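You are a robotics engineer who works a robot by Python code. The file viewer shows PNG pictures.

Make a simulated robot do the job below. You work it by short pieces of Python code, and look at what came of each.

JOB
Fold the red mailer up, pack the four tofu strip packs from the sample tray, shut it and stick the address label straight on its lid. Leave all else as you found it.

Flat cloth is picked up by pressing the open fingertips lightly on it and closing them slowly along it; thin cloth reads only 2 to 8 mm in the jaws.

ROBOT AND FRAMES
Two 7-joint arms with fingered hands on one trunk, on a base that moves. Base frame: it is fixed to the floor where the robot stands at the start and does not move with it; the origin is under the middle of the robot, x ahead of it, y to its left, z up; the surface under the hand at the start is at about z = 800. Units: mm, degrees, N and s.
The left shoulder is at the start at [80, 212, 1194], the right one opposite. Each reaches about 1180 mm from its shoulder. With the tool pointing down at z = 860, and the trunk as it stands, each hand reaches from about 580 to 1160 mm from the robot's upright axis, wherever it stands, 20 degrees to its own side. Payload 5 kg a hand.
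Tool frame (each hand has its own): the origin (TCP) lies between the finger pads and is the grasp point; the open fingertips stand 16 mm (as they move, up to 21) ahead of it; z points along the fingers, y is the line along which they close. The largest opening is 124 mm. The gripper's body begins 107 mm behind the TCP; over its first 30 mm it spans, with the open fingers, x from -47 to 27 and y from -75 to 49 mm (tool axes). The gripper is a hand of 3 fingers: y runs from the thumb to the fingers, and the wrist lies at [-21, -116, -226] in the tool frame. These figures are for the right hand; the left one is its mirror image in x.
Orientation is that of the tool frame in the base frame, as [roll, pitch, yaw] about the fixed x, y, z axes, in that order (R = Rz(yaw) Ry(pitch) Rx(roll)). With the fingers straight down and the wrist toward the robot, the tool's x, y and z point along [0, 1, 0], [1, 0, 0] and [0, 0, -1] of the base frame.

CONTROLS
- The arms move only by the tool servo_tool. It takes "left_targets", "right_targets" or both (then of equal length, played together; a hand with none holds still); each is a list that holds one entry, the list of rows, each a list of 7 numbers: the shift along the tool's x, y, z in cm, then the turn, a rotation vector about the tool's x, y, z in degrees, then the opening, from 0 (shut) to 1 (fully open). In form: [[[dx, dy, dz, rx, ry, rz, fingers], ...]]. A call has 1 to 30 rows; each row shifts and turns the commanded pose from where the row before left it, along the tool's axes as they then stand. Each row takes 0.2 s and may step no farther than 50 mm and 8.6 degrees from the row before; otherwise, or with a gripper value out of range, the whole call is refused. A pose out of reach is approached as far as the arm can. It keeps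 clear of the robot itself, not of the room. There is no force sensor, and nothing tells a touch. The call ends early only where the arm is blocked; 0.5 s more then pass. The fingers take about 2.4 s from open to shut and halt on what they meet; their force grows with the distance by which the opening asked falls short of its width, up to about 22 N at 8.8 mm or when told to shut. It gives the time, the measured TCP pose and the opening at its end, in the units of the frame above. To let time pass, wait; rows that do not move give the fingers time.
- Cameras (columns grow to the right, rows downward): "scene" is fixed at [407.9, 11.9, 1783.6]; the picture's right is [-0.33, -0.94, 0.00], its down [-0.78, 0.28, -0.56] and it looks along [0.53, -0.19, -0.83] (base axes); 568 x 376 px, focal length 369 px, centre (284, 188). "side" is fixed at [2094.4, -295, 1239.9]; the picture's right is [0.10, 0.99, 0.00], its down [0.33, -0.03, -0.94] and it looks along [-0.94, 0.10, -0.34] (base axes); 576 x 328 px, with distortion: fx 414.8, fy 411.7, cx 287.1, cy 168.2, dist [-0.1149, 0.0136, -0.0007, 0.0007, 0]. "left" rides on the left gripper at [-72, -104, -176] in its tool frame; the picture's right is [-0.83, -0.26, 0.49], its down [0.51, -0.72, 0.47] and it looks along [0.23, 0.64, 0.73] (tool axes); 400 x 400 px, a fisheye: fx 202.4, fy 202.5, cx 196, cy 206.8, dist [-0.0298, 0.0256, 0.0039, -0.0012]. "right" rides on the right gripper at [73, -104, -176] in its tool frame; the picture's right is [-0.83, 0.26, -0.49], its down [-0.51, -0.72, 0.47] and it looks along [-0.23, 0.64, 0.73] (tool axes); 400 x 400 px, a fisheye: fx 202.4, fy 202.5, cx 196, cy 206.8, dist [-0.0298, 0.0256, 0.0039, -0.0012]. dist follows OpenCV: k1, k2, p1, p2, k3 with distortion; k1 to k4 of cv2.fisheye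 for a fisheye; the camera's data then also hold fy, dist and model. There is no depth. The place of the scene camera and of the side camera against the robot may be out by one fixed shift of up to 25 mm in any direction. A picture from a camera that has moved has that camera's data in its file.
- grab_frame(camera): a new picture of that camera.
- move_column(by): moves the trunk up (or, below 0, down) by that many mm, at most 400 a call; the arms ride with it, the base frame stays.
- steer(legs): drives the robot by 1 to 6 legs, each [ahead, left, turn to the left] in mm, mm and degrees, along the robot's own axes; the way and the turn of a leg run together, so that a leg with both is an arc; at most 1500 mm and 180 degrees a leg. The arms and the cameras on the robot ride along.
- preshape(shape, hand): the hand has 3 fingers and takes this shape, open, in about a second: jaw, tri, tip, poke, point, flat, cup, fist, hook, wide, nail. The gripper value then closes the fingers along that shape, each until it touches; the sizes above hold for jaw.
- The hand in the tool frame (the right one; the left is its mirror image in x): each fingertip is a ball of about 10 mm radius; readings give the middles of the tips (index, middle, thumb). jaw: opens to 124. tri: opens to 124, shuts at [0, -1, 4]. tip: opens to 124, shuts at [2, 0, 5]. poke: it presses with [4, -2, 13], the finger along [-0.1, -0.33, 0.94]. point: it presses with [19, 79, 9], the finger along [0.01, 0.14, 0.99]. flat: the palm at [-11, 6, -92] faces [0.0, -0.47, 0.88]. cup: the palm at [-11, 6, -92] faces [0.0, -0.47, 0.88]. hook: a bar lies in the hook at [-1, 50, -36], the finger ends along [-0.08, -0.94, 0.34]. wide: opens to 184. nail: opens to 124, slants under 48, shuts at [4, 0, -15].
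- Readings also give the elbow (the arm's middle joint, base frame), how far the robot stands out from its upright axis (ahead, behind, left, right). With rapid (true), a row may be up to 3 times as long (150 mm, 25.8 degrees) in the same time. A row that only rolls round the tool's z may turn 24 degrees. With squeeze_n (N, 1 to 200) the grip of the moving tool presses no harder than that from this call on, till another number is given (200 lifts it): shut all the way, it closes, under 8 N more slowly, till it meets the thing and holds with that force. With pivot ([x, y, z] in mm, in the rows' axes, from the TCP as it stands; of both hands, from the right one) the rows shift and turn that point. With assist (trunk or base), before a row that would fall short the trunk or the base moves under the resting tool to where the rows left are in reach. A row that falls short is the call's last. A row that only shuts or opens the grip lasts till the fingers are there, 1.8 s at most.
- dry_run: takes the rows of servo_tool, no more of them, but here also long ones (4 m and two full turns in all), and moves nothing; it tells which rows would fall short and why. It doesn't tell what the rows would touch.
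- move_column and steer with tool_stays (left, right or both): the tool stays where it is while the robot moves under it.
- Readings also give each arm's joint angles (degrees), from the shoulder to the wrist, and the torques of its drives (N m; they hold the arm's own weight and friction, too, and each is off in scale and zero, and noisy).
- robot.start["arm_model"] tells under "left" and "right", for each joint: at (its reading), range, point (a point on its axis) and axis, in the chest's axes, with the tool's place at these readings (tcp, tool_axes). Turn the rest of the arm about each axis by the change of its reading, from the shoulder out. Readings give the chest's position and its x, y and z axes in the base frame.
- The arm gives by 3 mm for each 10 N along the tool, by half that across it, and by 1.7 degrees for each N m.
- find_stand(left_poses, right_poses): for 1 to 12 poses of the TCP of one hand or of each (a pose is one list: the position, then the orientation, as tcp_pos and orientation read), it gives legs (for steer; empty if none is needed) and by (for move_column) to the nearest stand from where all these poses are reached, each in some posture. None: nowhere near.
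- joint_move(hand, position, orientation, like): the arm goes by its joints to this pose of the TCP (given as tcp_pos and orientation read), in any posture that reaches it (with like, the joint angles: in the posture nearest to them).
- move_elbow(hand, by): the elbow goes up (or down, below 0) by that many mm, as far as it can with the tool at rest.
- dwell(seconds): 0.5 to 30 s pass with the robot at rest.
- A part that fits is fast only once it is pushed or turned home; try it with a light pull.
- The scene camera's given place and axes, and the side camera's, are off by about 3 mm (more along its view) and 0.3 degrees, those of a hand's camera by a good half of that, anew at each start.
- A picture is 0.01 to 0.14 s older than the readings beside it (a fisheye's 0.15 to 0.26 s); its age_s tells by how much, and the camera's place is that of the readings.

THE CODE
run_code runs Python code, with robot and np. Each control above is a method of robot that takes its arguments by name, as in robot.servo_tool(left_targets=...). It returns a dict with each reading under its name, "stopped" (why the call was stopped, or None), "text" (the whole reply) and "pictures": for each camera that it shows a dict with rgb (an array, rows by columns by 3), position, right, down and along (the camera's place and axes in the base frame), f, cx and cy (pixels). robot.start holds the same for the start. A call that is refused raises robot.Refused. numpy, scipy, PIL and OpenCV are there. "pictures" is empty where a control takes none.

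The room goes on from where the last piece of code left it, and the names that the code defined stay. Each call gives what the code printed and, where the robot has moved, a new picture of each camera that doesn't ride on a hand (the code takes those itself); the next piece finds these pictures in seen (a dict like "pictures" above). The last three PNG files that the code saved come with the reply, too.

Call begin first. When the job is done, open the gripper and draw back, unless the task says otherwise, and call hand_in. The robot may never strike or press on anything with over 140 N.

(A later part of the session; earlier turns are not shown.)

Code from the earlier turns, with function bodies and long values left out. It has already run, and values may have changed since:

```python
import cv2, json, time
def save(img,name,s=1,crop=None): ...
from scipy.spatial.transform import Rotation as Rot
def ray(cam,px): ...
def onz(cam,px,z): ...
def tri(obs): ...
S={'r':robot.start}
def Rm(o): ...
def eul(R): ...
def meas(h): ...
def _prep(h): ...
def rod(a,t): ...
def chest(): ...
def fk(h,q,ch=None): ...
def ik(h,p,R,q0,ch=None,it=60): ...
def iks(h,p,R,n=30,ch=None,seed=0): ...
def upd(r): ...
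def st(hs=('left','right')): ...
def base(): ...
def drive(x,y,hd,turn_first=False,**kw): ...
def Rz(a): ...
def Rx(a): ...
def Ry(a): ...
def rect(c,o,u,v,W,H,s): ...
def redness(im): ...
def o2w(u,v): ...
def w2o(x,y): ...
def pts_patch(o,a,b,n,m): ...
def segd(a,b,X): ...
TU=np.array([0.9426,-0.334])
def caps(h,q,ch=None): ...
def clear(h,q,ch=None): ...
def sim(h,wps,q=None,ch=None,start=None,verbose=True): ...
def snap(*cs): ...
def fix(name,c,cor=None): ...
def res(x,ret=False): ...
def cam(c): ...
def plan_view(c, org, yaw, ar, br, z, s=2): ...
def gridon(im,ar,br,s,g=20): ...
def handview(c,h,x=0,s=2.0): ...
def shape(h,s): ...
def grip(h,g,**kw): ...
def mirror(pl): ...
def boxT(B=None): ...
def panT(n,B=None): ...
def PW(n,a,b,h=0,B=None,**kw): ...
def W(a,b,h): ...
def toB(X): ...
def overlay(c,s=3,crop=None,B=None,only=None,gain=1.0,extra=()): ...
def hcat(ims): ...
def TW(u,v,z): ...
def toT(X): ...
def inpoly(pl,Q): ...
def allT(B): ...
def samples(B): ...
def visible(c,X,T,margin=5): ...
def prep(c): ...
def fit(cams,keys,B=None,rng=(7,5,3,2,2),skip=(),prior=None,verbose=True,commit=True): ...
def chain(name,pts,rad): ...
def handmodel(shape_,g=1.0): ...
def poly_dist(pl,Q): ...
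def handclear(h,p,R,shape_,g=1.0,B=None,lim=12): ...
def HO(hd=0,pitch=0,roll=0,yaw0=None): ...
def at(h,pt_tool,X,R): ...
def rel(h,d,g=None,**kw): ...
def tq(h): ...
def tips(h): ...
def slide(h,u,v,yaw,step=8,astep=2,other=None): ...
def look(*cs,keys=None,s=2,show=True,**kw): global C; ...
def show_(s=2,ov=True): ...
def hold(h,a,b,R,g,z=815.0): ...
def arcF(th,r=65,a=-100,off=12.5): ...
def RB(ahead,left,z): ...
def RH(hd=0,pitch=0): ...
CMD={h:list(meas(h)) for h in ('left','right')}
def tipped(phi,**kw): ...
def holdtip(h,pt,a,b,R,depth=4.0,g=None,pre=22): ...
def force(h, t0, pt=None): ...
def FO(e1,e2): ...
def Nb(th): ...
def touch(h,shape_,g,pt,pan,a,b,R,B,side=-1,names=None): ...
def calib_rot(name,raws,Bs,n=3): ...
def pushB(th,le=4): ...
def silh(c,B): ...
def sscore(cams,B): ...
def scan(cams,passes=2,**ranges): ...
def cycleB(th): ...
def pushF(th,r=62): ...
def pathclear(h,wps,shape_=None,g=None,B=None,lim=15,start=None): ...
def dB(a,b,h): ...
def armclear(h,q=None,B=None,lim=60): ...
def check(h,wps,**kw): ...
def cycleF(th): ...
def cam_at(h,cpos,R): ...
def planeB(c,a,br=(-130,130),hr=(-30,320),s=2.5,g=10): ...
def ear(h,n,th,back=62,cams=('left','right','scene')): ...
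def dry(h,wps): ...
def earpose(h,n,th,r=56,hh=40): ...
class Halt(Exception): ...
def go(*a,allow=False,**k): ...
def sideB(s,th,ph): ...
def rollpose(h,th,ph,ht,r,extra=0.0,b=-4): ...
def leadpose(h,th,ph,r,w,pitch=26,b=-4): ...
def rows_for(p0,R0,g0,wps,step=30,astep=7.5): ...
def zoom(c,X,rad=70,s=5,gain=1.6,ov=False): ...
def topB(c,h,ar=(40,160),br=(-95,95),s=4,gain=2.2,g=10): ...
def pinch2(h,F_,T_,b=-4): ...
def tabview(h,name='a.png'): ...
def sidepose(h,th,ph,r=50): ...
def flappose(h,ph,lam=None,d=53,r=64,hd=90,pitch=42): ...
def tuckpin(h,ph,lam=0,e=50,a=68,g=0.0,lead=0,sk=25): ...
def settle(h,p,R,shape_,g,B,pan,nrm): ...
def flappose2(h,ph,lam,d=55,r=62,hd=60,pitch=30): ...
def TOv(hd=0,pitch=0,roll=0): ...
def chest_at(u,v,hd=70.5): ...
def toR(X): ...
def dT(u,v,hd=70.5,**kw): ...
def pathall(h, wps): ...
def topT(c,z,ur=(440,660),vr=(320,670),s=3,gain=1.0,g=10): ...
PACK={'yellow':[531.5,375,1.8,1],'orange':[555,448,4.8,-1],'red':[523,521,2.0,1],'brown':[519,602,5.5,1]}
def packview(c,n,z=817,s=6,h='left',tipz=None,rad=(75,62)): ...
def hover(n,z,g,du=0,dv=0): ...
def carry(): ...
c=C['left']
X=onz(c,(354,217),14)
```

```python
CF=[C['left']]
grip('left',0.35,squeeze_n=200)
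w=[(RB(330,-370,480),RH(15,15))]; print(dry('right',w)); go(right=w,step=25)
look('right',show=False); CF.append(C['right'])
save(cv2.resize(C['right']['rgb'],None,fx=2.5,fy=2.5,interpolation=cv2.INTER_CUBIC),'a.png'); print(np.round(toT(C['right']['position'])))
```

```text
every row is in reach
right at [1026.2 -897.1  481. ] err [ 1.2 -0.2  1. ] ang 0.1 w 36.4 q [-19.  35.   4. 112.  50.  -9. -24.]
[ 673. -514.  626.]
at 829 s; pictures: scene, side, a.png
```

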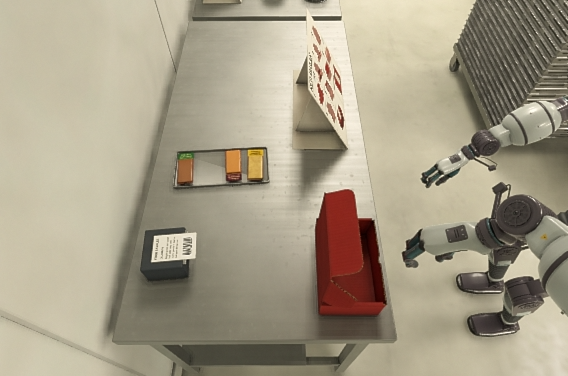

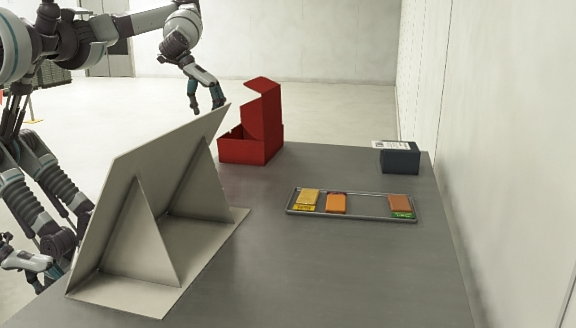

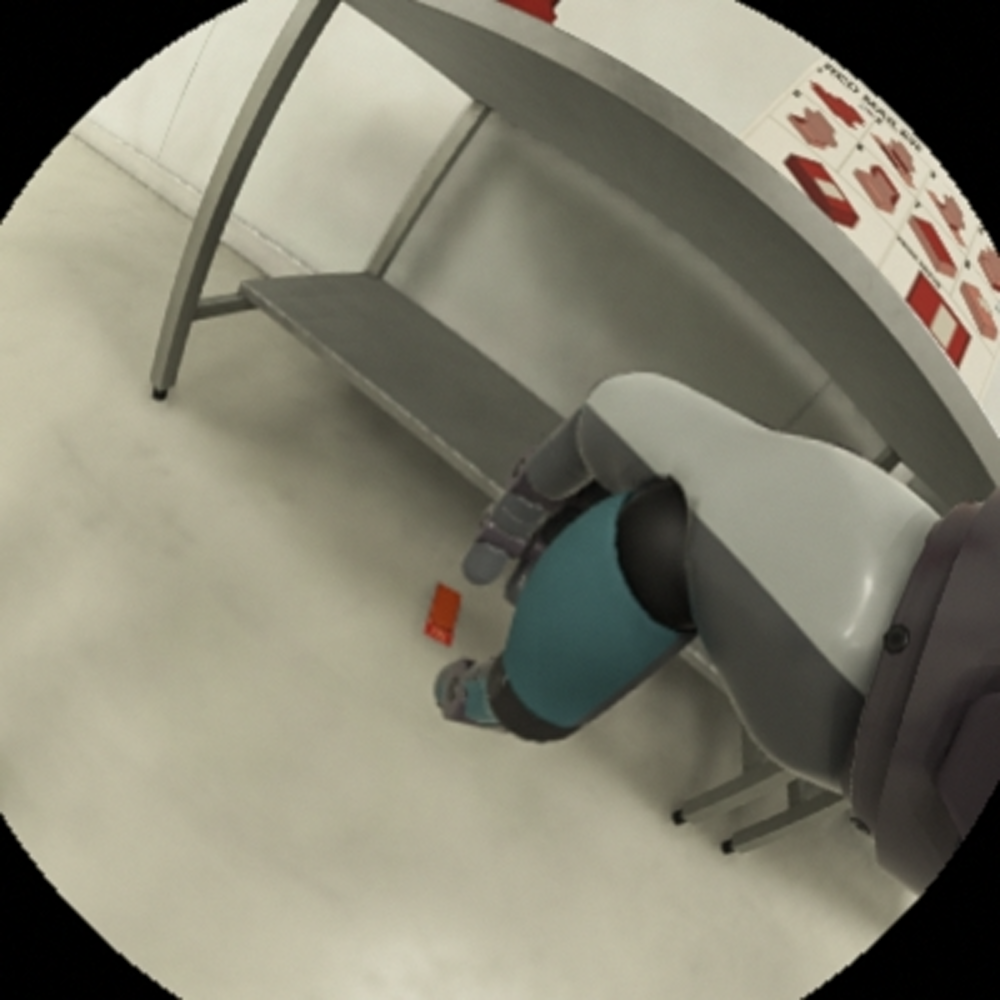

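```python
X,e=tri([(CF[0],(150+338/4,120+556/4)),(CF[1],(243/2.5,286/2.5))]); print('shelf corner',np.round(toT(X)),e)
zs=X[2]
for px in [(243,286),(350,370),(490,480),(715,670)]: print(np.round(toT(onz(CF[1],np.array(px)/2.5,zs))))
for px in [(350,556),(600,395),(880,200)]: print(np.round(toT(onz(CF[0],(150+px[0]/4,120+px[1]/4),zs))))
save(hcat([topT(c,14,(600,860),(-20,240),3,1.2,20) for c in CF]),'a.png')
```

```text
shelf corner [ 40. 199. 215.] [0.11335621911445722, 0.10875361848127574]
[ 40. 199. 215.]
[339. 205. 215.]
[648. 218. 215.]
[1196.  223.  215.]
[ 53. 191. 215.]
[410. 209. 215.]
[893. 209. 215.]
at 829 s; pictures: a.png
```

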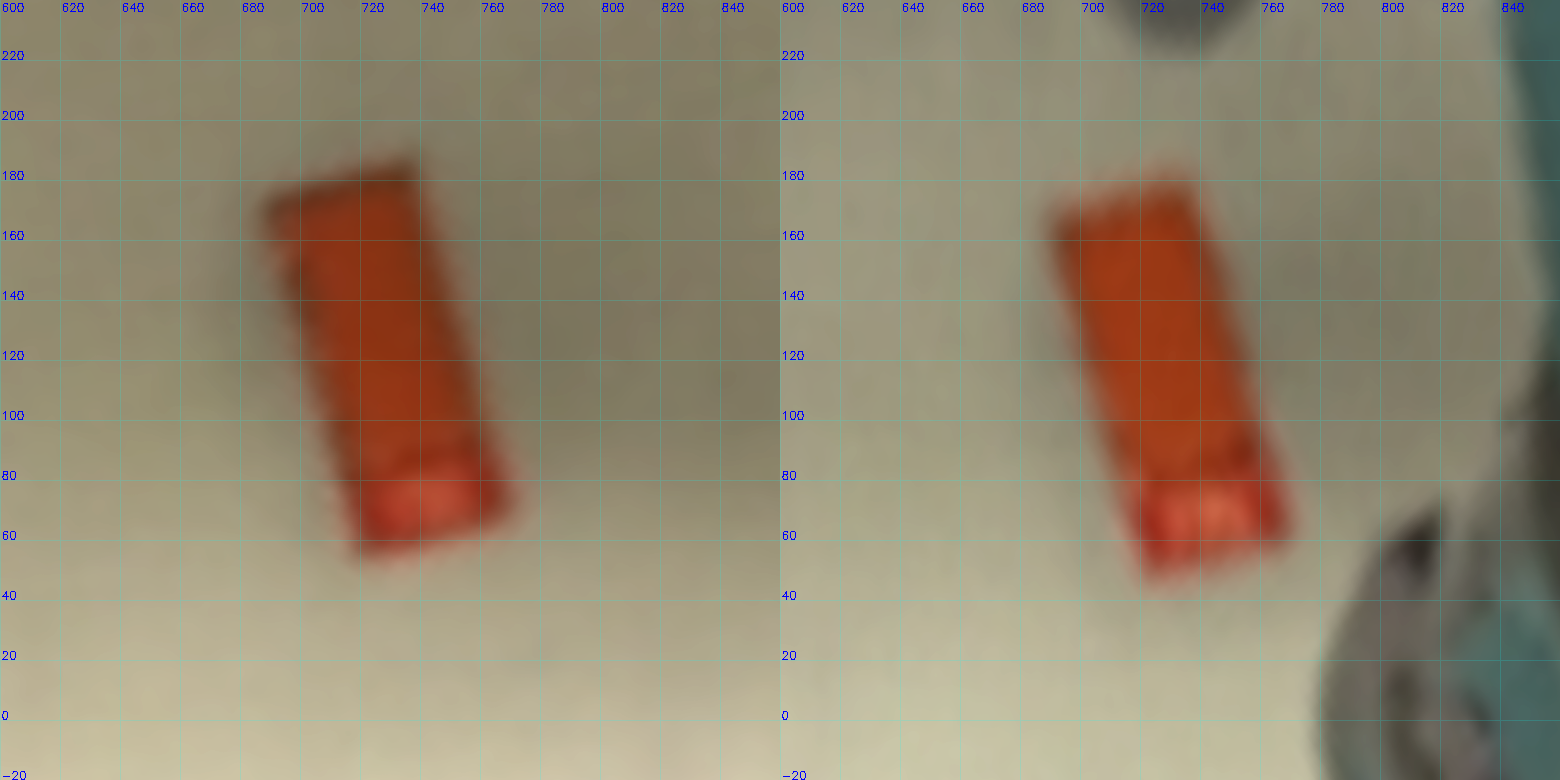

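```python
dT(400,-1000)
r=upd(robot.move_column(by=-190)); print(r['text'][:0]); st(); print(S['r']['stands out'],np.round(toR(S['r']['chest position'])),S['r']['chest axes'],S['r']['trunk travel left (down, up)'])
print([np.round(toR(meas(h)[0])) for h in ('left','right')])
```

```text
base [ 394. -997.] 70.5 []

left [ 572.3 -763.   747.7] [179.8  -0.1 160.5] w 43.2 jaw q [100.6  58.2 -62.6 139.6  45.2 -92.1  71.9] el [  79.2 -855.6  883.5]
right [  983.1 -1214.7   291.4] [164.9   0.2 175.4] w 36.4 jaw q [-13.9  37.8   1.7 112.   30.9  -3.4  -3.6] el [  945.3 -1730.    754.5]
[697.0, 304.0, 687.0, 594.0] [  99.   -4. 1018.] [[0.2568, 0.7199, -0.6448], [-0.9418, 0.336, 0.0001], [0.2168, 0.6073, 0.7643]] [-198.0, 366.0]
[array([616., 163., 748.]), array([ 328., -375.,  291.])]
at 835 s; pictures: scene, side
```

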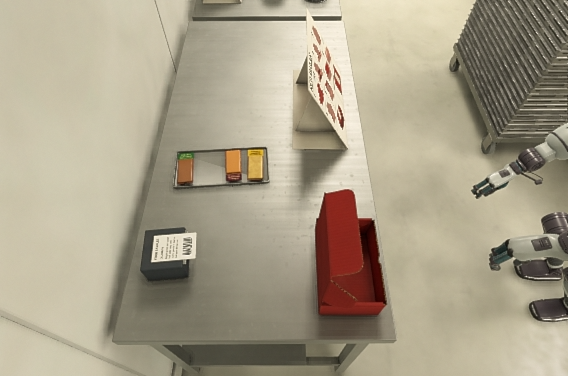

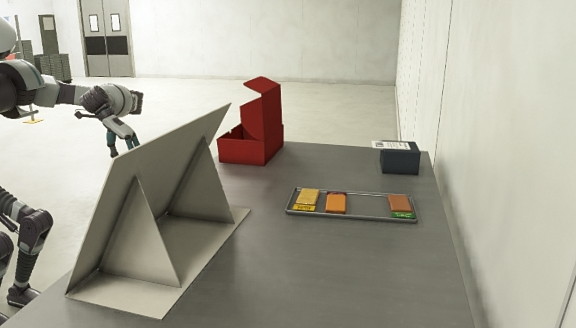

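```python
wl=[(RB(660,200,520),RH(-20,0))]; wr=[(RB(450,-400,400),RH(15,20))]
print(dry('left',wl),dry('right',wr)); go(left=wl,right=wr,step=30)
r=upd(robot.move_column(by=-170)); st(); print(S['r']['stands out'],np.round(toR(S['r']['chest position'])),S['r']['chest axes'],S['r']['trunk travel left (down, up)'])
print([np.round(toR(meas(h)[0])) for h in ('left','right')],[np.round(toR(S['r'][h+'_elbow'])) for h in ('left','right')])
look('side','scene',show=False); save(cv2.resize(C['side']['rgb'][0:328,0:200],None,fx=3,fy=3,interpolation=cv2.INTER_CUBIC),'a.png')
```

```text
every row is in reach every row is in reach
left at [ 551.8 -710.   518.4] err [-0.4 -0.5 -1.6] ang 0.2 w 43.3 q [ 84.  62. -72. 121.  33. -54.  49.]
right at [ 1047.3 -1107.6   399.2] err [-0.4  0.1 -0.8] ang 0.2 w 36.4 q [ -8.  44.   8. 119.  36. -12.   2.]
left [ 552.1 -709.   349.2] [180.    0.1 140.4] w 43.3 jaw q [ 61.4  55.4 -38.  127.6  30.9 -64.3  35.3] el [  54.5 -957.3  550.3]
right [ 1048.3 -1108.8   230.3] [159.9   0.2 175.7] w 36.4 jaw q [ -9.9  44.8  11.2 122.1  26.3  -7.2  10.7] el [ 1009.6 -1679.    622.8]
[745.0, 298.0, 687.0, 644.0] [151.  -5. 845.] [[0.2265, 0.6346, -0.7389], [-0.9418, 0.3361, 0.0], [0.2483, 0.6959, 0.6738]] [-28.0, 536.0]
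[array([660., 200., 349.]), array([ 449., -401.,  230.])] [array([260., 586., 550.]), array([-101., -555.,  623.])]
at 840 s; pictures: scene, side, a.png
```

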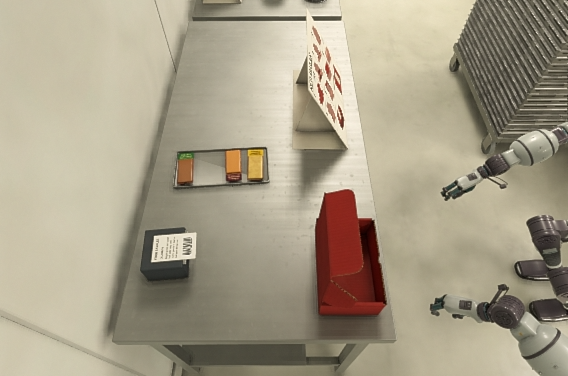

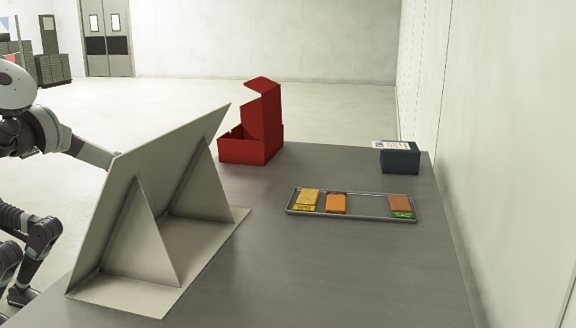

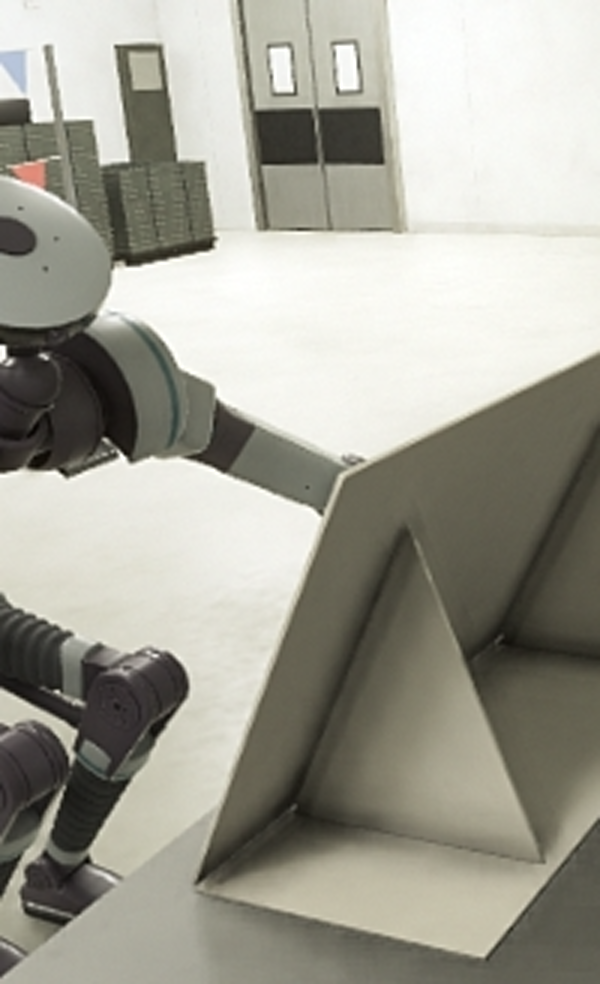

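```python
def onu(c,px,u):
    d=ray(c,px); t=(u-toT(c['position'])[0])/(d[:2]@TU); return toT(c['position']+d*t)
print('head front',np.round(onu(C['side'],(37,88),399)-[0,-997,0]),'shoulder',np.round(onu(C['side'],(62,125),150)-[0,-997,0]),'knee',np.round(onu(C['side'],(62,228),290)-[0,-997,0]))
def under(h,q,ch=None):
    out={}
    for n,a,b,r in caps(h,np.array(q,float),ch):
        X=np.array([toT(a+(b-a)*t) for t in np.linspace(0,1,12)])
        bx=lambda lo,hi:np.linalg.norm(np.maximum(np.maximum(np.array(lo)-X,X-np.array(hi)),0),axis=1).min()-r
        d={'top':bx([0,0,755],[2900,717,803]),'shelf':bx([30,195,180],[1400,700,218]),'leg':min(bx([20,15,0],[70,65,760]),bx([1350,15,0],[1500,65,760]))}
        if n not in('fing','thumb'): d['floor']=X[:,2].min()-r
        for k,v in d.items():
            if k not in out or v<out[k][0]: out[k]=(int(v),n)
    return out
q0=np.array(S['r']['left_joint angles'],float)
for (u,v,hd) in [(750,-560,70.5),(650,-560,70.5),(750,-620,70.5),(550,-560,50.5),(450,-540,40.5)]:
    ch=chest_at(u,v,hd)
    for z in (16,200):
        q,e=ik('left',TW(726,129,z),TOv(-73.5),q0,ch); print((u,v,hd),z,np.round(q),'%.3f'%e,np.round(toT(fk('left',q,ch)[2][3])),under('left',q,ch))
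```

```text
head front [ 399.  433. 1048.] shoulder [150. 276. 853.] knee [290. 308. 452.]
(750, -560, 70.5) 16 [ 82.  30. -79.  73.  76. -29. -45.] 0.000 [ 338. -142.  478.] {'top': (203, 'upper'), 'shelf': (26, 'wrist'), 'leg': (235, 'upper'), 'floor': (84, 'hand')}
(750, -560, 70.5) 200 [ 81.  38. -65.  98.  62. -48. -27.] 0.000 [ 274. -161.  509.] {'top': (201, 'upper'), 'shelf': (22, 'fing'), 'leg': (194, 'upper'), 'floor': (268, 'hand')}
(650, -560, 70.5) 16 [ 83.  21. -79.  69.  65. -31. -34.] 0.000 [ 307. -126.  457.] {'top': (202, 'upper'), 'shelf': (26, 'wrist'), 'leg': (200, 'upper'), 'floor': (84, 'hand')}
(650, -560, 70.5) 200 [ 83.  28. -67.  95.  54. -51. -19.] 0.000 [ 247. -133.  480.] {'top': (197, 'upper'), 'shelf': (22, 'fing'), 'leg': (155, 'upper'), 'floor': (268, 'hand')}
(750, -620, 70.5) 16 [ 85.  25. -75.  63.  84. -33. -56.] 0.000 [ 376. -178.  476.] {'top': (237, 'upper'), 'shelf': (26, 'wrist'), 'leg': (286, 'upper'), 'floor': (84, 'hand')}
(750, -620, 70.5) 200 [ 85.  34. -65.  90.  68. -49. -33.] 0.000 [ 301. -190.  513.] {'top': (224, 'fore2'), 'shelf': (22, 'fing'), 'leg': (233, 'upper'), 'floor': (268, 'hand')}
(550, -560, 50.5) 16 [ 76.  33. -70.  76.  52. -27. -14.] 0.000 [269. -59. 465.] {'top': (146, 'upper'), 'shelf': (26, 'wrist'), 'leg': (136, 'upper'), 'floor': (84, 'hand')}
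(550, -560, 50.5) 200 [ 75.  41. -58. 102.  47. -47.  -5.] 0.001 [207. -55. 498.] {'top': (133, 'upper'), 'shelf': (22, 'fing'), 'leg': (78, 'upper'), 'floor': (268, 'hand')}
(450, -540, 40.5) 16 [ 71.  33. -63.  78.  40. -28.  -1.] 0.001 [244. -19. 453.] {'top': (117, 'upper'), 'shelf': (26, 'hand'), 'leg': (101, 'upper'), 'floor': (84, 'hand')}
(450, -540, 40.5) 200 [ 71.  41. -54. 103.  39. -48.   6.] 0.000 [186.   1. 491.] {'top': (98, 'upper'), 'shelf': (22, 'fing'), 'leg': (41, 'upper'), 'floor': (268, 'hand')}
at 840 s; pictures: none, as the robot has not moved
```

```python
dT(420,-720); dT(620,-690); dT(750,-625)
def pathunder(h,wps):
    q=np.array(S['r'][h+'_joint angles'],float); p,R=meas(h); rm={}
    for a in wps:
        p1,R1=np.array(a[0],float),a[1]; rv=Rot.from_matrix(R.T@R1).as_rotvec(); n=max(1,int(np.linalg.norm(p1-p)/30),int(np.degrees(np.linalg.norm(rv))/6))
        for i in range(1,n+1):
            q,e=ik(h,p+(p1-p)*i/n,R@Rot.from_rotvec(rv*i/n).as_matrix(),q)
            for k,v in under(h,q).items():
                if k not in rm or v[0]<rm[k][0]: rm[k]=v
        p,R=p1,R1
    print(h,rm,np.round(q),'|',dry(h,wps))
w=[(TW(680,50,200),TOv(-73.5)),(TW(700,100,90),TOv(-73.5))]; pathunder('left',w)
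wr=[(TW(1080,-60,60),TOv(60,45))]; pathunder('right',wr)
```

```text
base [ 426. -728.] 70.5 []
base [ 623. -688.] 70.5 []
base [ 747. -625.] 70.7 []
left {'top': (150, 'wrist'), 'shelf': (47, 'hand'), 'leg': (231, 'fore2'), 'floor': (158, 'hand')} [ 79.  32. -64.  80.  70. -42. -45.] | every row is in reach
right {'top': (374, 'upper'), 'shelf': (222, 'fing'), 'leg': (129, 'wrist'), 'floor': (82, 'wrist')} [ 51.  50. -52.  62.  -2.  61.  32.] | every row is in reach
at 847 s; pictures: scene, side
```

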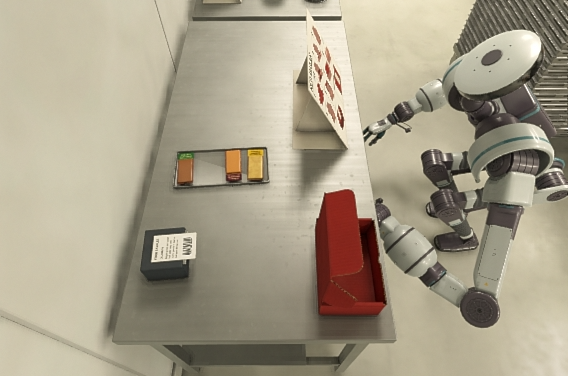

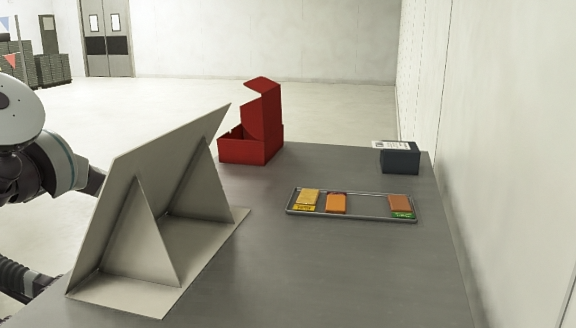

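```python
go(left=w,step=25); 
look('left',show=False); CF.append(C['left'])
for sh in ('nail','tri','jaw'):
    shape('left',sh)
    for o in (70,58,50,46,40):
        grip('left',o/124); print(sh,o,S['r']['left_gripper_width'],S['r']['left_fingertips'])
        if sh=='nail' and o in (58,46): look('left',show=False); CF.append(C['left'])
grip('left',60/124)
save(hcat([zoom(c,meas('left')[0],80,5,1.3) for c in CF[3:5]]),'b.png')
save(hcat([topT(CF[2],z,(670,790),(40,200),5,1.2,10) for z in (12,)]+[zoom(CF[2],TW(726,120,10),60,6,1.3)]),'a.png'); print(toT(CF[2]['position']))
```

```text
left at [1175.3 -466.4   90.6] err [0.1 0.1 0.6] ang 0.3 w 43.3 q [ 78.  31. -62.  80.  70. -43. -45.]
nail 70 70.7 [[-0.9, 44.2, 3.3], [13.0, -4.2, -57.1], [1.8, -46.0, 2.5]]
nail 58 58.3 [[-1.1, 39.5, -6.5], [12.8, -4.1, -55.6], [-1.4, -38.1, -7.9]]
nail 50 43.2 [[-3.0, 30.0, -12.8], [13.5, -3.9, -60.2], [-3.0, -31.3, -12.6]]
nail 46 45.2 [[-3.3, 33.0, -15.0], [12.4, -4.7, -56.9], [-2.2, -33.6, -16.1]]
nail 40 39.8 [[-3.8, 29.1, -15.0], [12.4, -4.7, -56.9], [-2.6, -30.7, -15.3]]
tri 70 68.8 [[-12.0, 45.0, 4.5], [12.1, 43.3, 5.2], [0.2, -43.8, 4.2]]
tri 58 57.9 [[-11.7, 38.0, 4.7], [11.7, 39.1, 5.1], [-0.2, -38.9, 2.5]]
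tri 50 50.7 [[-12.0, 33.8, 4.4], [11.9, 34.6, 4.5], [-0.2, -35.7, 3.4]]
tri 46 45.8 [[-11.6, 32.1, 4.9], [12.0, 33.0, 4.6], [-0.2, -34.1, 4.7]]
tri 40 39.8 [[-11.8, 29.5, 5.5], [11.9, 30.2, 5.5], [0.6, -30.7, 2.5]]
jaw 70 72.2 [[-8.4, 44.2, 5.1], [15.0, 44.8, 5.0], [0.5, -46.5, 3.9]]
jaw 58 57.8 [[-7.6, 37.1, 4.9], [16.5, 38.5, 5.2], [0.2, -40.3, 4.4]]
jaw 50 48.3 [[-7.8, 35.3, 4.5], [15.4, 34.5, 5.4], [-0.6, -34.9, 4.6]]
jaw 46 46.6 [[-8.1, 32.7, 4.8], [15.5, 33.2, 5.2], [0.5, -34.5, 3.4]]
jaw 40 39.8 [[-8.0, 30.0, 4.4], [15.3, 29.9, 4.8], [-0.1, -30.4, 4.6]]
[619.8   1.4 265.1]
at 872 s; pictures: scene, side, b.png, a.png
```

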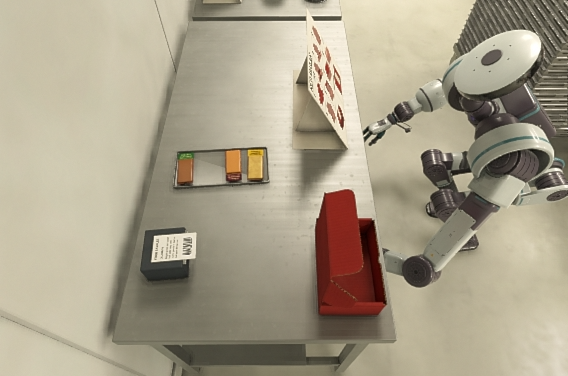

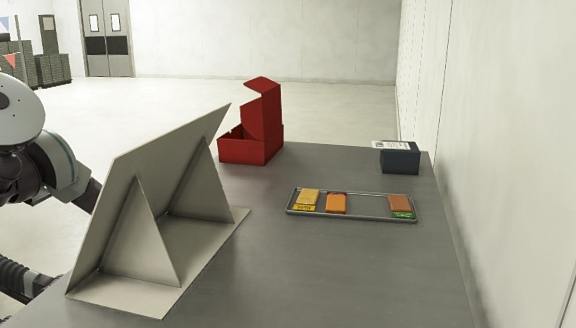

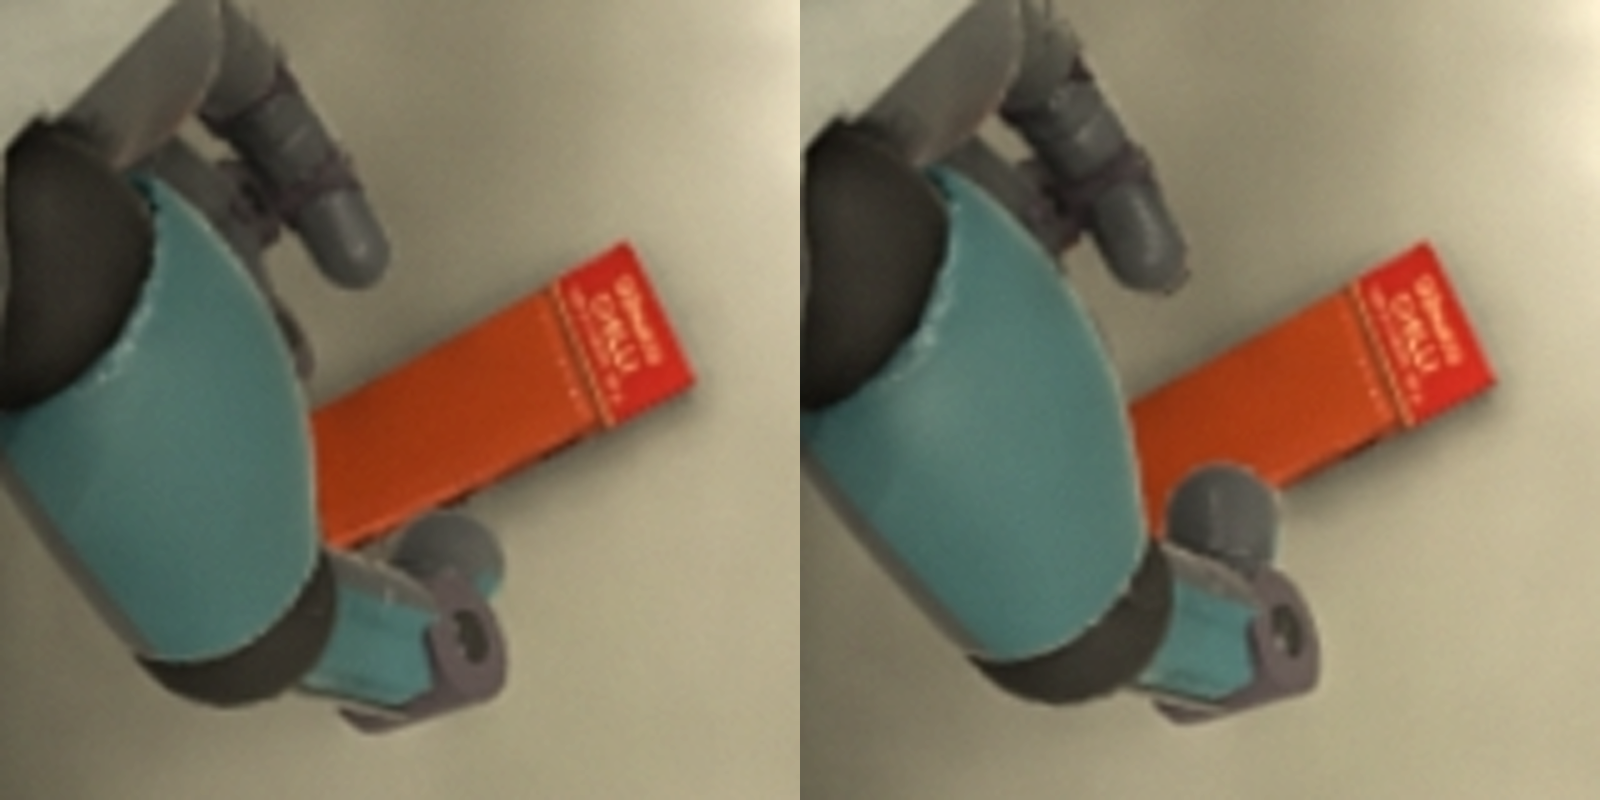

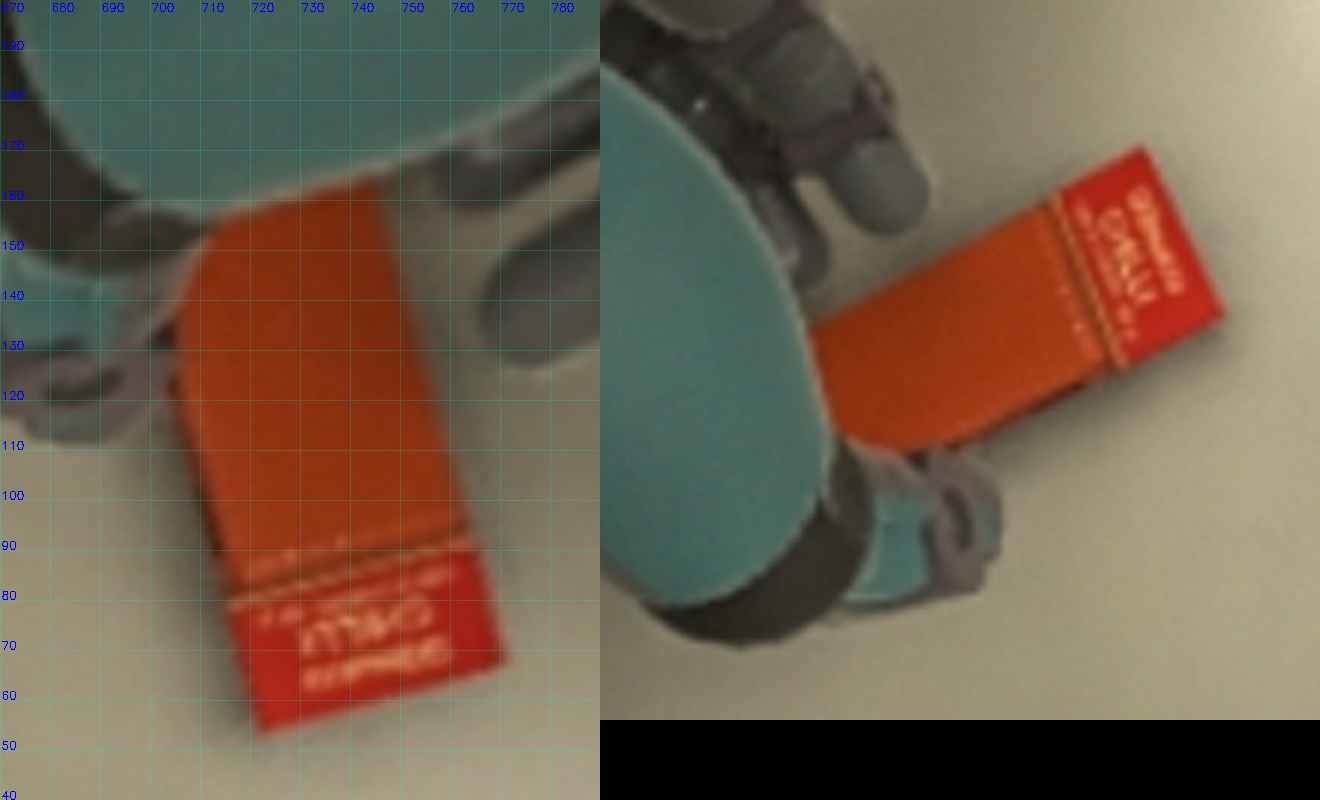

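```python
shape('left','tri'); grip('left',58/124)
PACK['red']=[729,132,-74.2,1]
w=[hover('red',45,58/124)]; pathunder('left',w); go(left=w,step=12)
look('left',show=False); CF.append(C['left']); save(packview(C['left'],'red',z=11,rad=(60,80),s=5),'a.png')
go(left=[hover('red',22,58/124)],step=6); upd(robot.dwell(seconds=0.5)); t0=tq('left')
look('left',show=False); CF.append(C['left']); save(packview(C['left'],'red',z=11,rad=(60,80),s=5),'b.png')
print(toT(meas('left')[0]),[np.round(toT(t),1) for t in tips('left')])
```

```text
left {'top': (264, 'upper'), 'shelf': (18, 'hand'), 'leg': (286, 'upper'), 'floor': (113, 'hand')} [ 80.  23. -63.  66.  74. -41. -54.] | every row is in reach
left at [1214.7 -446.6   43.9] err [-0.4  0.1 -1.1] ang 0.3 w 57.3 q [ 80.  24. -64.  67.  74. -41. -53.]
left at [1214.9 -446.    23.5] err [-0.2  0.7  1.5] ang 0.3 w 57.3 q [ 79.  22. -63.  63.  75. -40. -57.]
[730.7 132.7  23.5] [array([769.9, 130.8,  18.6]), array([764.7, 156.8,  17.7]), array([692.4, 120.4,  19.7])]
at 880 s; pictures: scene, side, a.png, b.png
```

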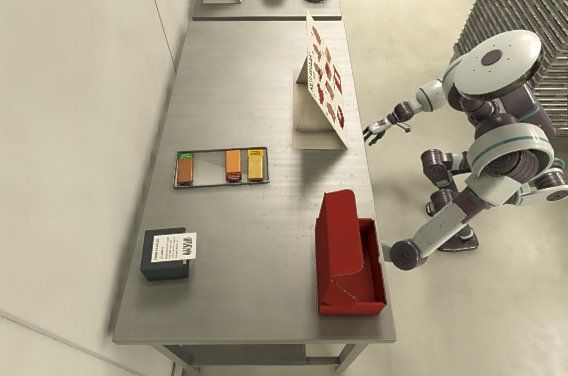

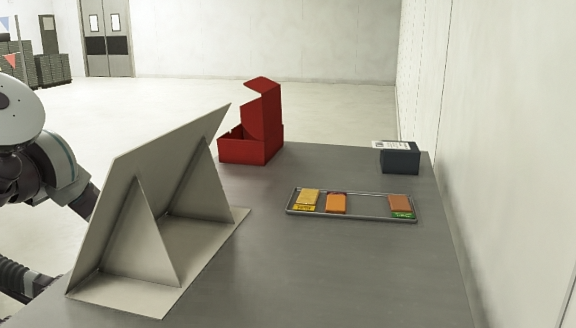

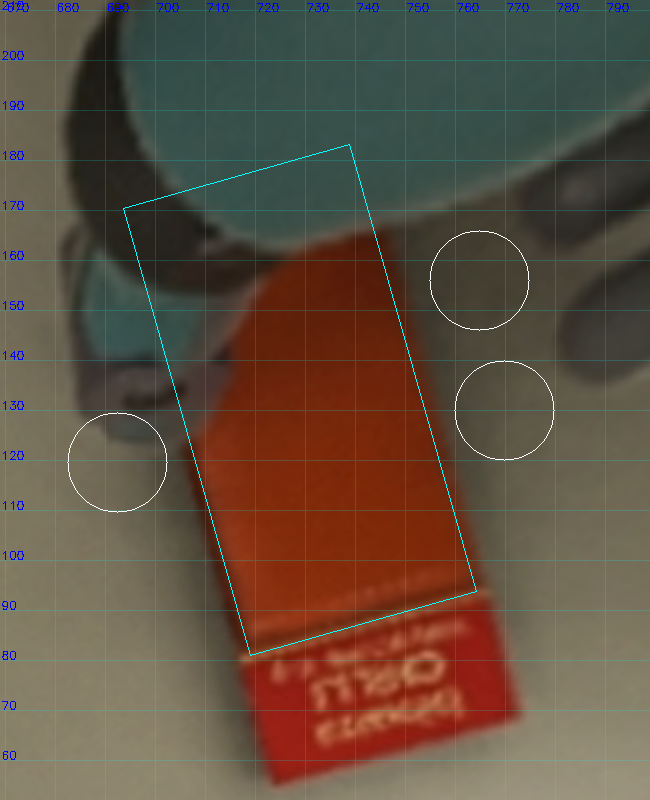

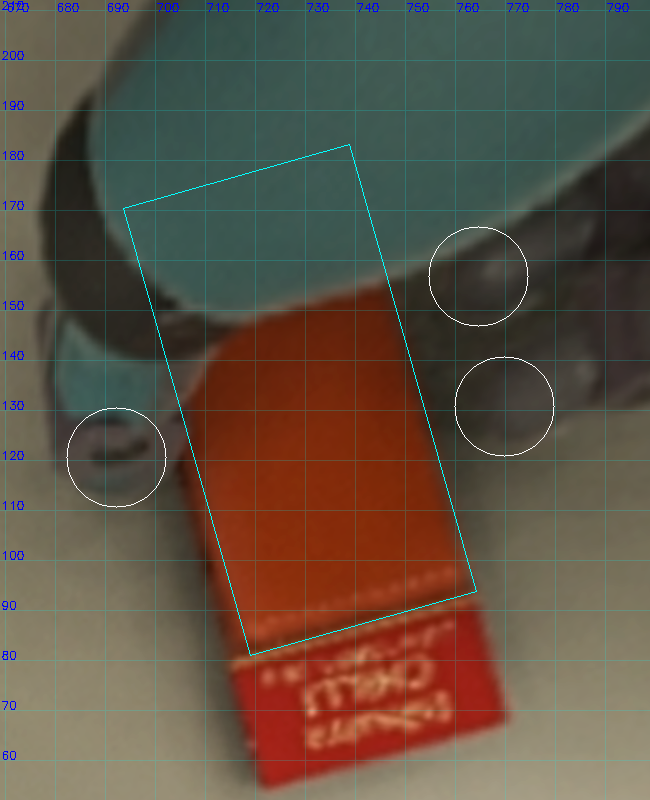

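```python
def hover(n,z,g,du=0,dv=0,pitch=1.3):
    u,v,a,sg=PACK[n]; d=Rz(a)@np.array([2*sg+du,dv,0]); return (TW(u+d[0],v+d[1],z),TOv(a,pitch),g)
PACK['red']=[728.5,131.5,-74.2,1]
go(left=[hover('red',21,54/124)],step=4); upd(robot.dwell(seconds=0.5)); t0=tq('left')
for k in range(6):
    rel('left',(0,0,-2)); print('cmd %.1f meas %.1f'%(CMD['left'][0][2],meas('left')[0][2]),'F',force('left',t0),'tips',np.round(tips('left')[:,2],1),S['r']['left_gripper_width'])
    if meas('left')[0][2]-CMD['left'][0][2]>2.5: break
```

```text
left at [1212.1 -449.1   20.7] err [-0.4 -0.7 -0.3] ang 0.4 w 54.0 q [ 78.  22. -62.  63.  77. -39. -59.]
cmd 19.0 meas 17.9 F [ 0.2  0.5 -0.8] tips [14.  14.  12.7] 53.7
cmd 17.0 meas 18.1 F [ 0.3  1.  -2. ] tips [14.2 14.2 12.9] 53.7
cmd 15.0 meas 18.0 F [-0.7  0.8 -2.5] tips [14.  14.1 12.9] 53.7
at 882 s; pictures: scene, side
```

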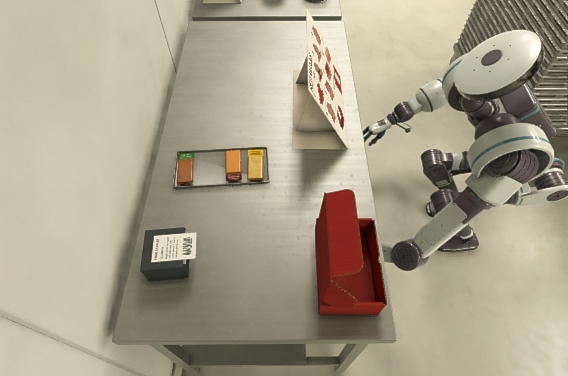

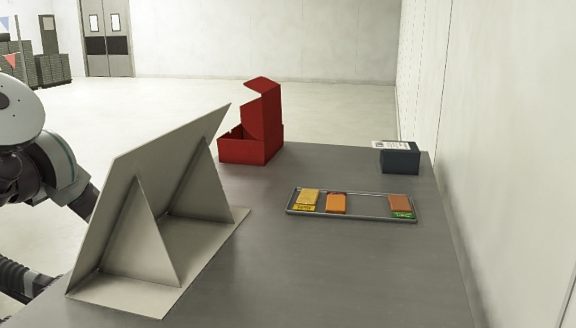

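```python
for k in range(3):
    rel('left',(0,0,-2)); F=force('left',t0); print('cmd %.1f meas %.1f'%(CMD['left'][0][2],meas('left')[0][2]),'F',F,'tips',np.round(tips('left')[:,2],1),S['r']['left_gripper_width'],S['r']['left_orientation'])
    if F[2]<-9: break
look('left',show=False); save(zoom(C['left'],meas('left')[0],80,6,1.5),'a.png')
```

```text
cmd 13.0 meas 16.0 F [ 2.5  2.1 -9. ] tips [11.9 12.  11. ] 54.3 [179.1, -0.4, 86.2]
at 883 s; pictures: scene, side, a.png
```

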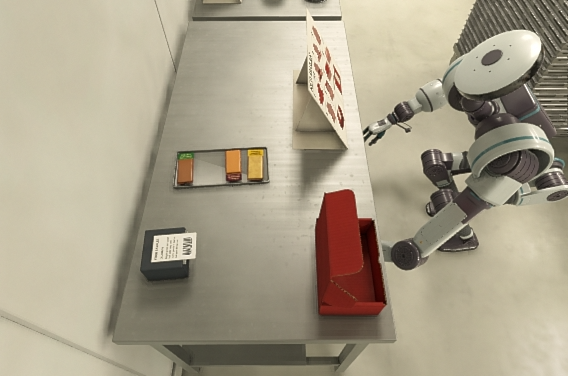

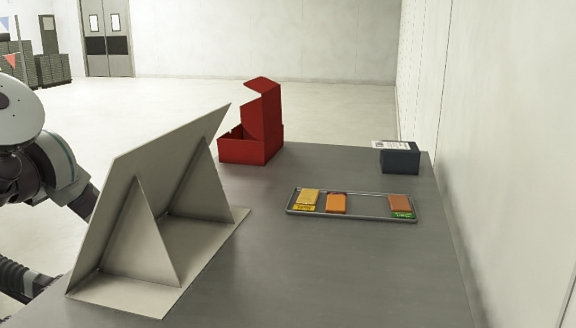

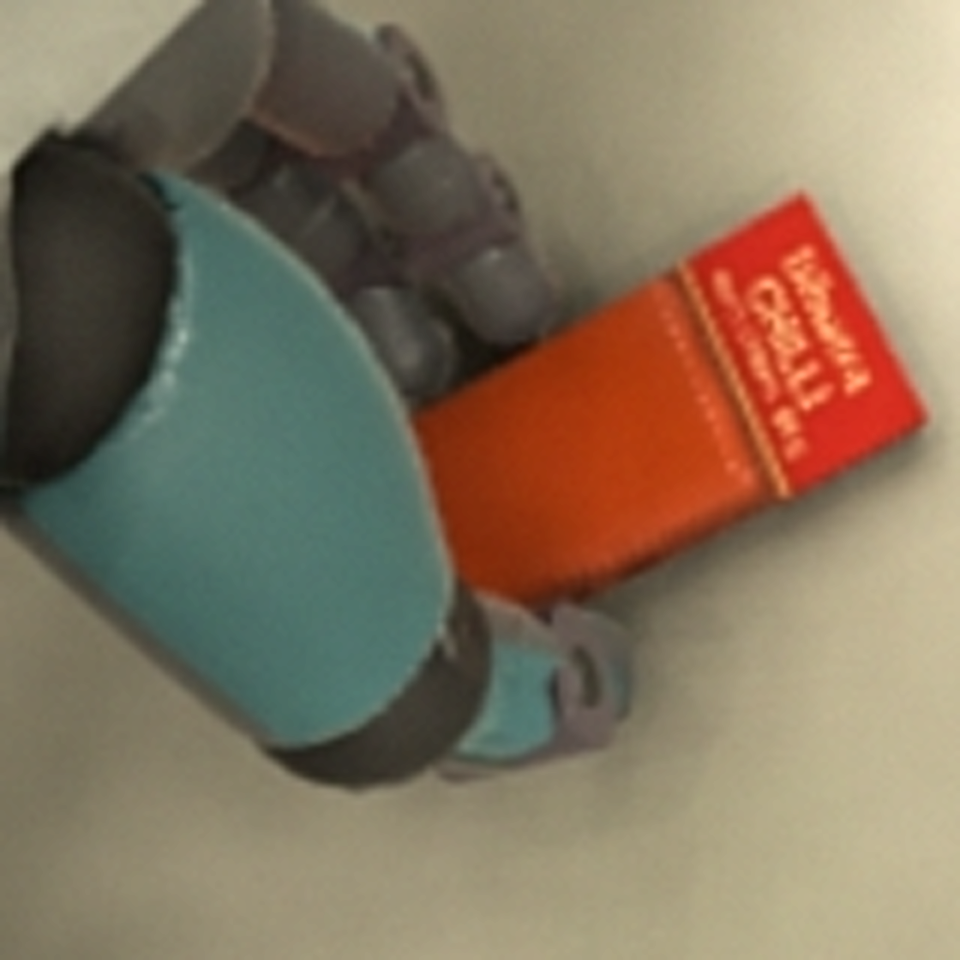

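```python
print(grip('left',0,squeeze_n=13)); upd(robot.dwell(seconds=0.5)); print(S['r']['left_gripper_width'],np.round(tips('left')[:,2],1),S['r']['left_fingertips'])
look('left',show=False); G=[C['left']]
rel('left',(0,0,18),step=4)
for k in range(4):
    upd(robot.dwell(seconds=2.0)); look('left',show=False); G.append(C['left']); print(S['r']['clock'] if 'clock' in S['r'] else '',S['r']['left_gripper_width'],S['r']['left_fingertips'],meas('left')[0][2])
def hz(c,s=4): return np.clip(cv2.resize(c['rgb'][190:310,160:300],None,fx=s,fy=s,interpolation=cv2.INTER_CUBIC)*1.3,0,255).astype(np.uint8)
save(hcat([hz(G[0]),hz(G[1]),hz(G[-1])]),'a.png')
def redcen(c):
    im=c['rgb'][190:310,205:300].astype(float); m=np.clip((im[...,0]-1.8*im[...,1])/20,0,1); yy,xx=np.mgrid[:m.shape[0],:m.shape[1]]; return np.round([(m*xx).sum()/m.sum(),(m*yy).sum()/m.sum(),m.sum()],2)
for c in G: print(redcen(c))
```

```text
43.8
43.7 [11.8 11.6 12.1] [[-11.8, 28.6, 4.9], [11.7, 28.7, 5.3], [-1.1, -37.2, 4.2]]
889.4 43.6 [[-11.8, 28.6, 4.9], [11.7, 28.7, 5.3], [0.0, -36.0, 3.2]] 30.3
891.9 43.6 [[-11.8, 28.6, 4.9], [11.7, 28.7, 5.3], [-1.2, -36.7, 4.0]] 30.3
894.4 43.6 [[-11.8, 28.6, 4.9], [11.7, 28.7, 5.3], [-1.2, -36.7, 4.0]] 30.3
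897.0 42.8 [[-12.9, 29.4, 4.7], [12.0, 30.6, 4.6], [-0.1, -36.4, 4.0]] 30.3
[  27.8   48.4 2456.6]
[  27.7   48.5 2449.2]
[  27.8   48.2 2467. ]
[  27.8   48.2 2468.6]
[  27.8   48.6 2431.6]
at 897 s; pictures: scene, side, a.png
```

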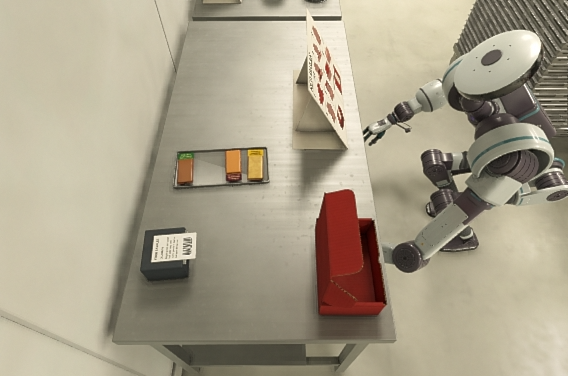

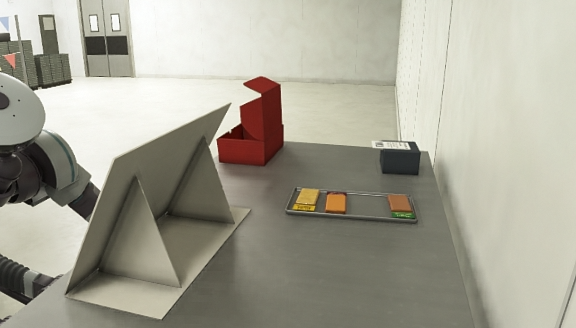

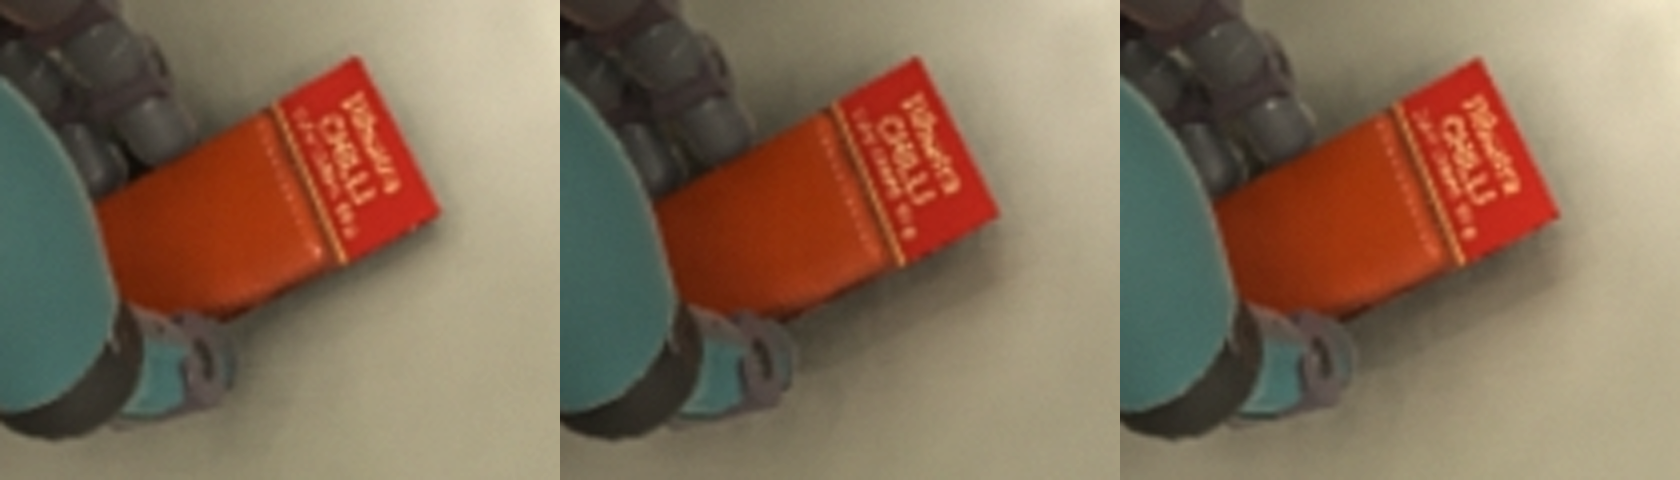

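```python
def chk(tag=''):
    look('left',show=False); G.append(C['left']); print(tag,'w',S['r']['left_gripper_width'],redcen(C['left']))
for k in range(2):
    rel('left',TW(0,-120,0)-TW(0,0,0),step=25); rel('left',TW(0,100,0)-TW(0,0,0),step=25); chk('shake')
rel('left',TW(0,-200,0)-TW(0,0,0),step=25); chk('out'); print(toT(meas('left')[0]))
save(hcat([hz(G[0]),hz(G[-1])]),'a.png')
```

```text
shake w 42.6 [  27.8   48.3 2435.6]
shake w 42.2 [  27.8   48.3 2416.4]
out w 42.1 [  27.8   48.3 2309.8]
[ 727.3 -110.6   29.1]
at 906 s; pictures: scene, side, a.png
```

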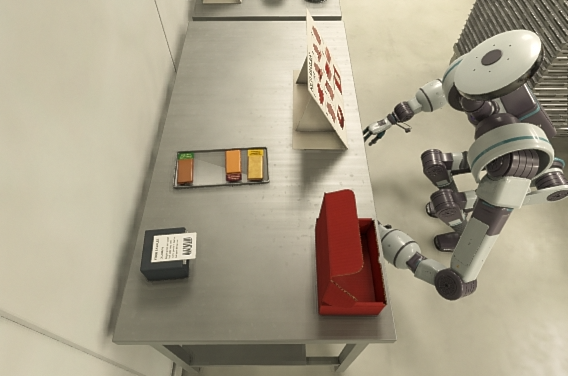

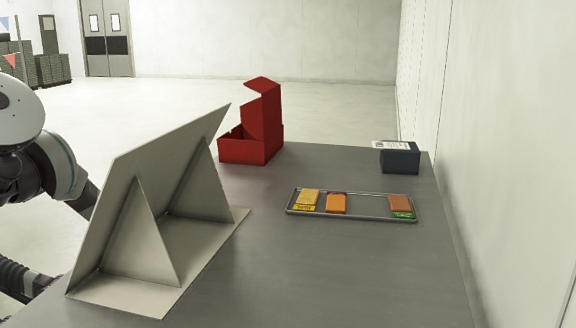

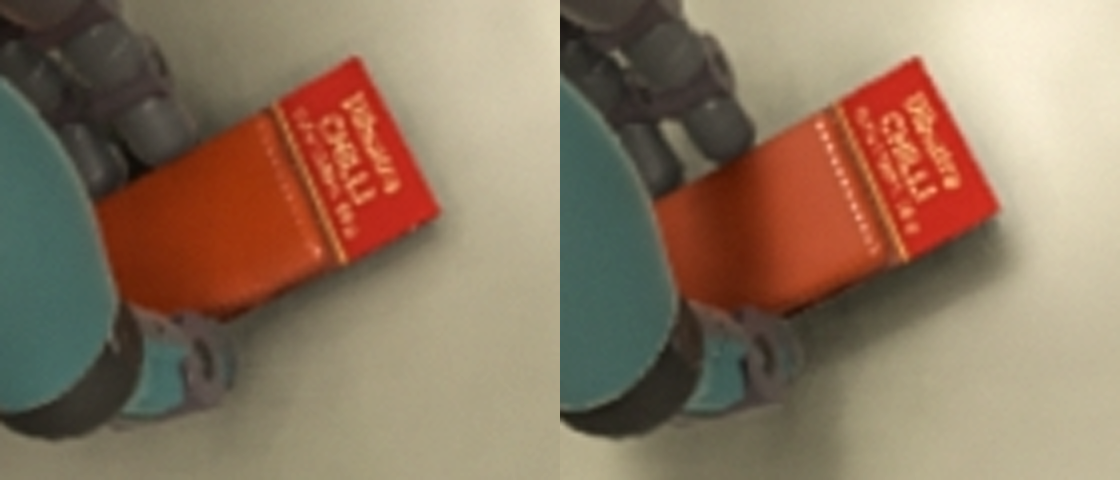

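```python
rel('left',(0,0,-6),step=4)
for k in range(5):
    rel('left',TW(-120,0,0)-TW(0,0,0),step=25); rel('left',TW(120,0,0)-TW(0,0,0),step=25); chk('shake %.0f'%S['r']['clock']); print(S['r']['left_fingertips'])
    if S['r']['left_gripper_width']<39: break
save(hcat([hz(G[0]),hz(G[-1])]),'a.png')
```

```text
shake 910 w 42.1 [  27.9   48.6 2309.1]
[[-11.6, 28.9, 5.2], [12.0, 30.6, 4.6], [-1.4, -35.6, 3.8]]
shake 914 w 42.1 [  27.9   48.6 2304.3]
[[-11.6, 28.9, 5.2], [12.0, 30.6, 4.6], [-1.4, -35.6, 3.8]]
shake 917 w 42.1 [  28.    48.7 2305.8]
[[-11.6, 28.9, 5.2], [12.0, 30.6, 4.6], [-1.4, -35.6, 3.8]]
shake 920 w 43.5 [  27.8   48.3 2349.2]
[[-11.6, 28.9, 5.2], [12.0, 30.6, 4.6], [-1.4, -35.6, 3.8]]
shake 924 w 33.6 [  30.2   52.2 2275. ]
[[-11.0, 21.9, 3.6], [12.2, 25.9, 4.9], [-0.2, -26.1, 3.0]]
at 924 s; pictures: scene, side, a.png
```

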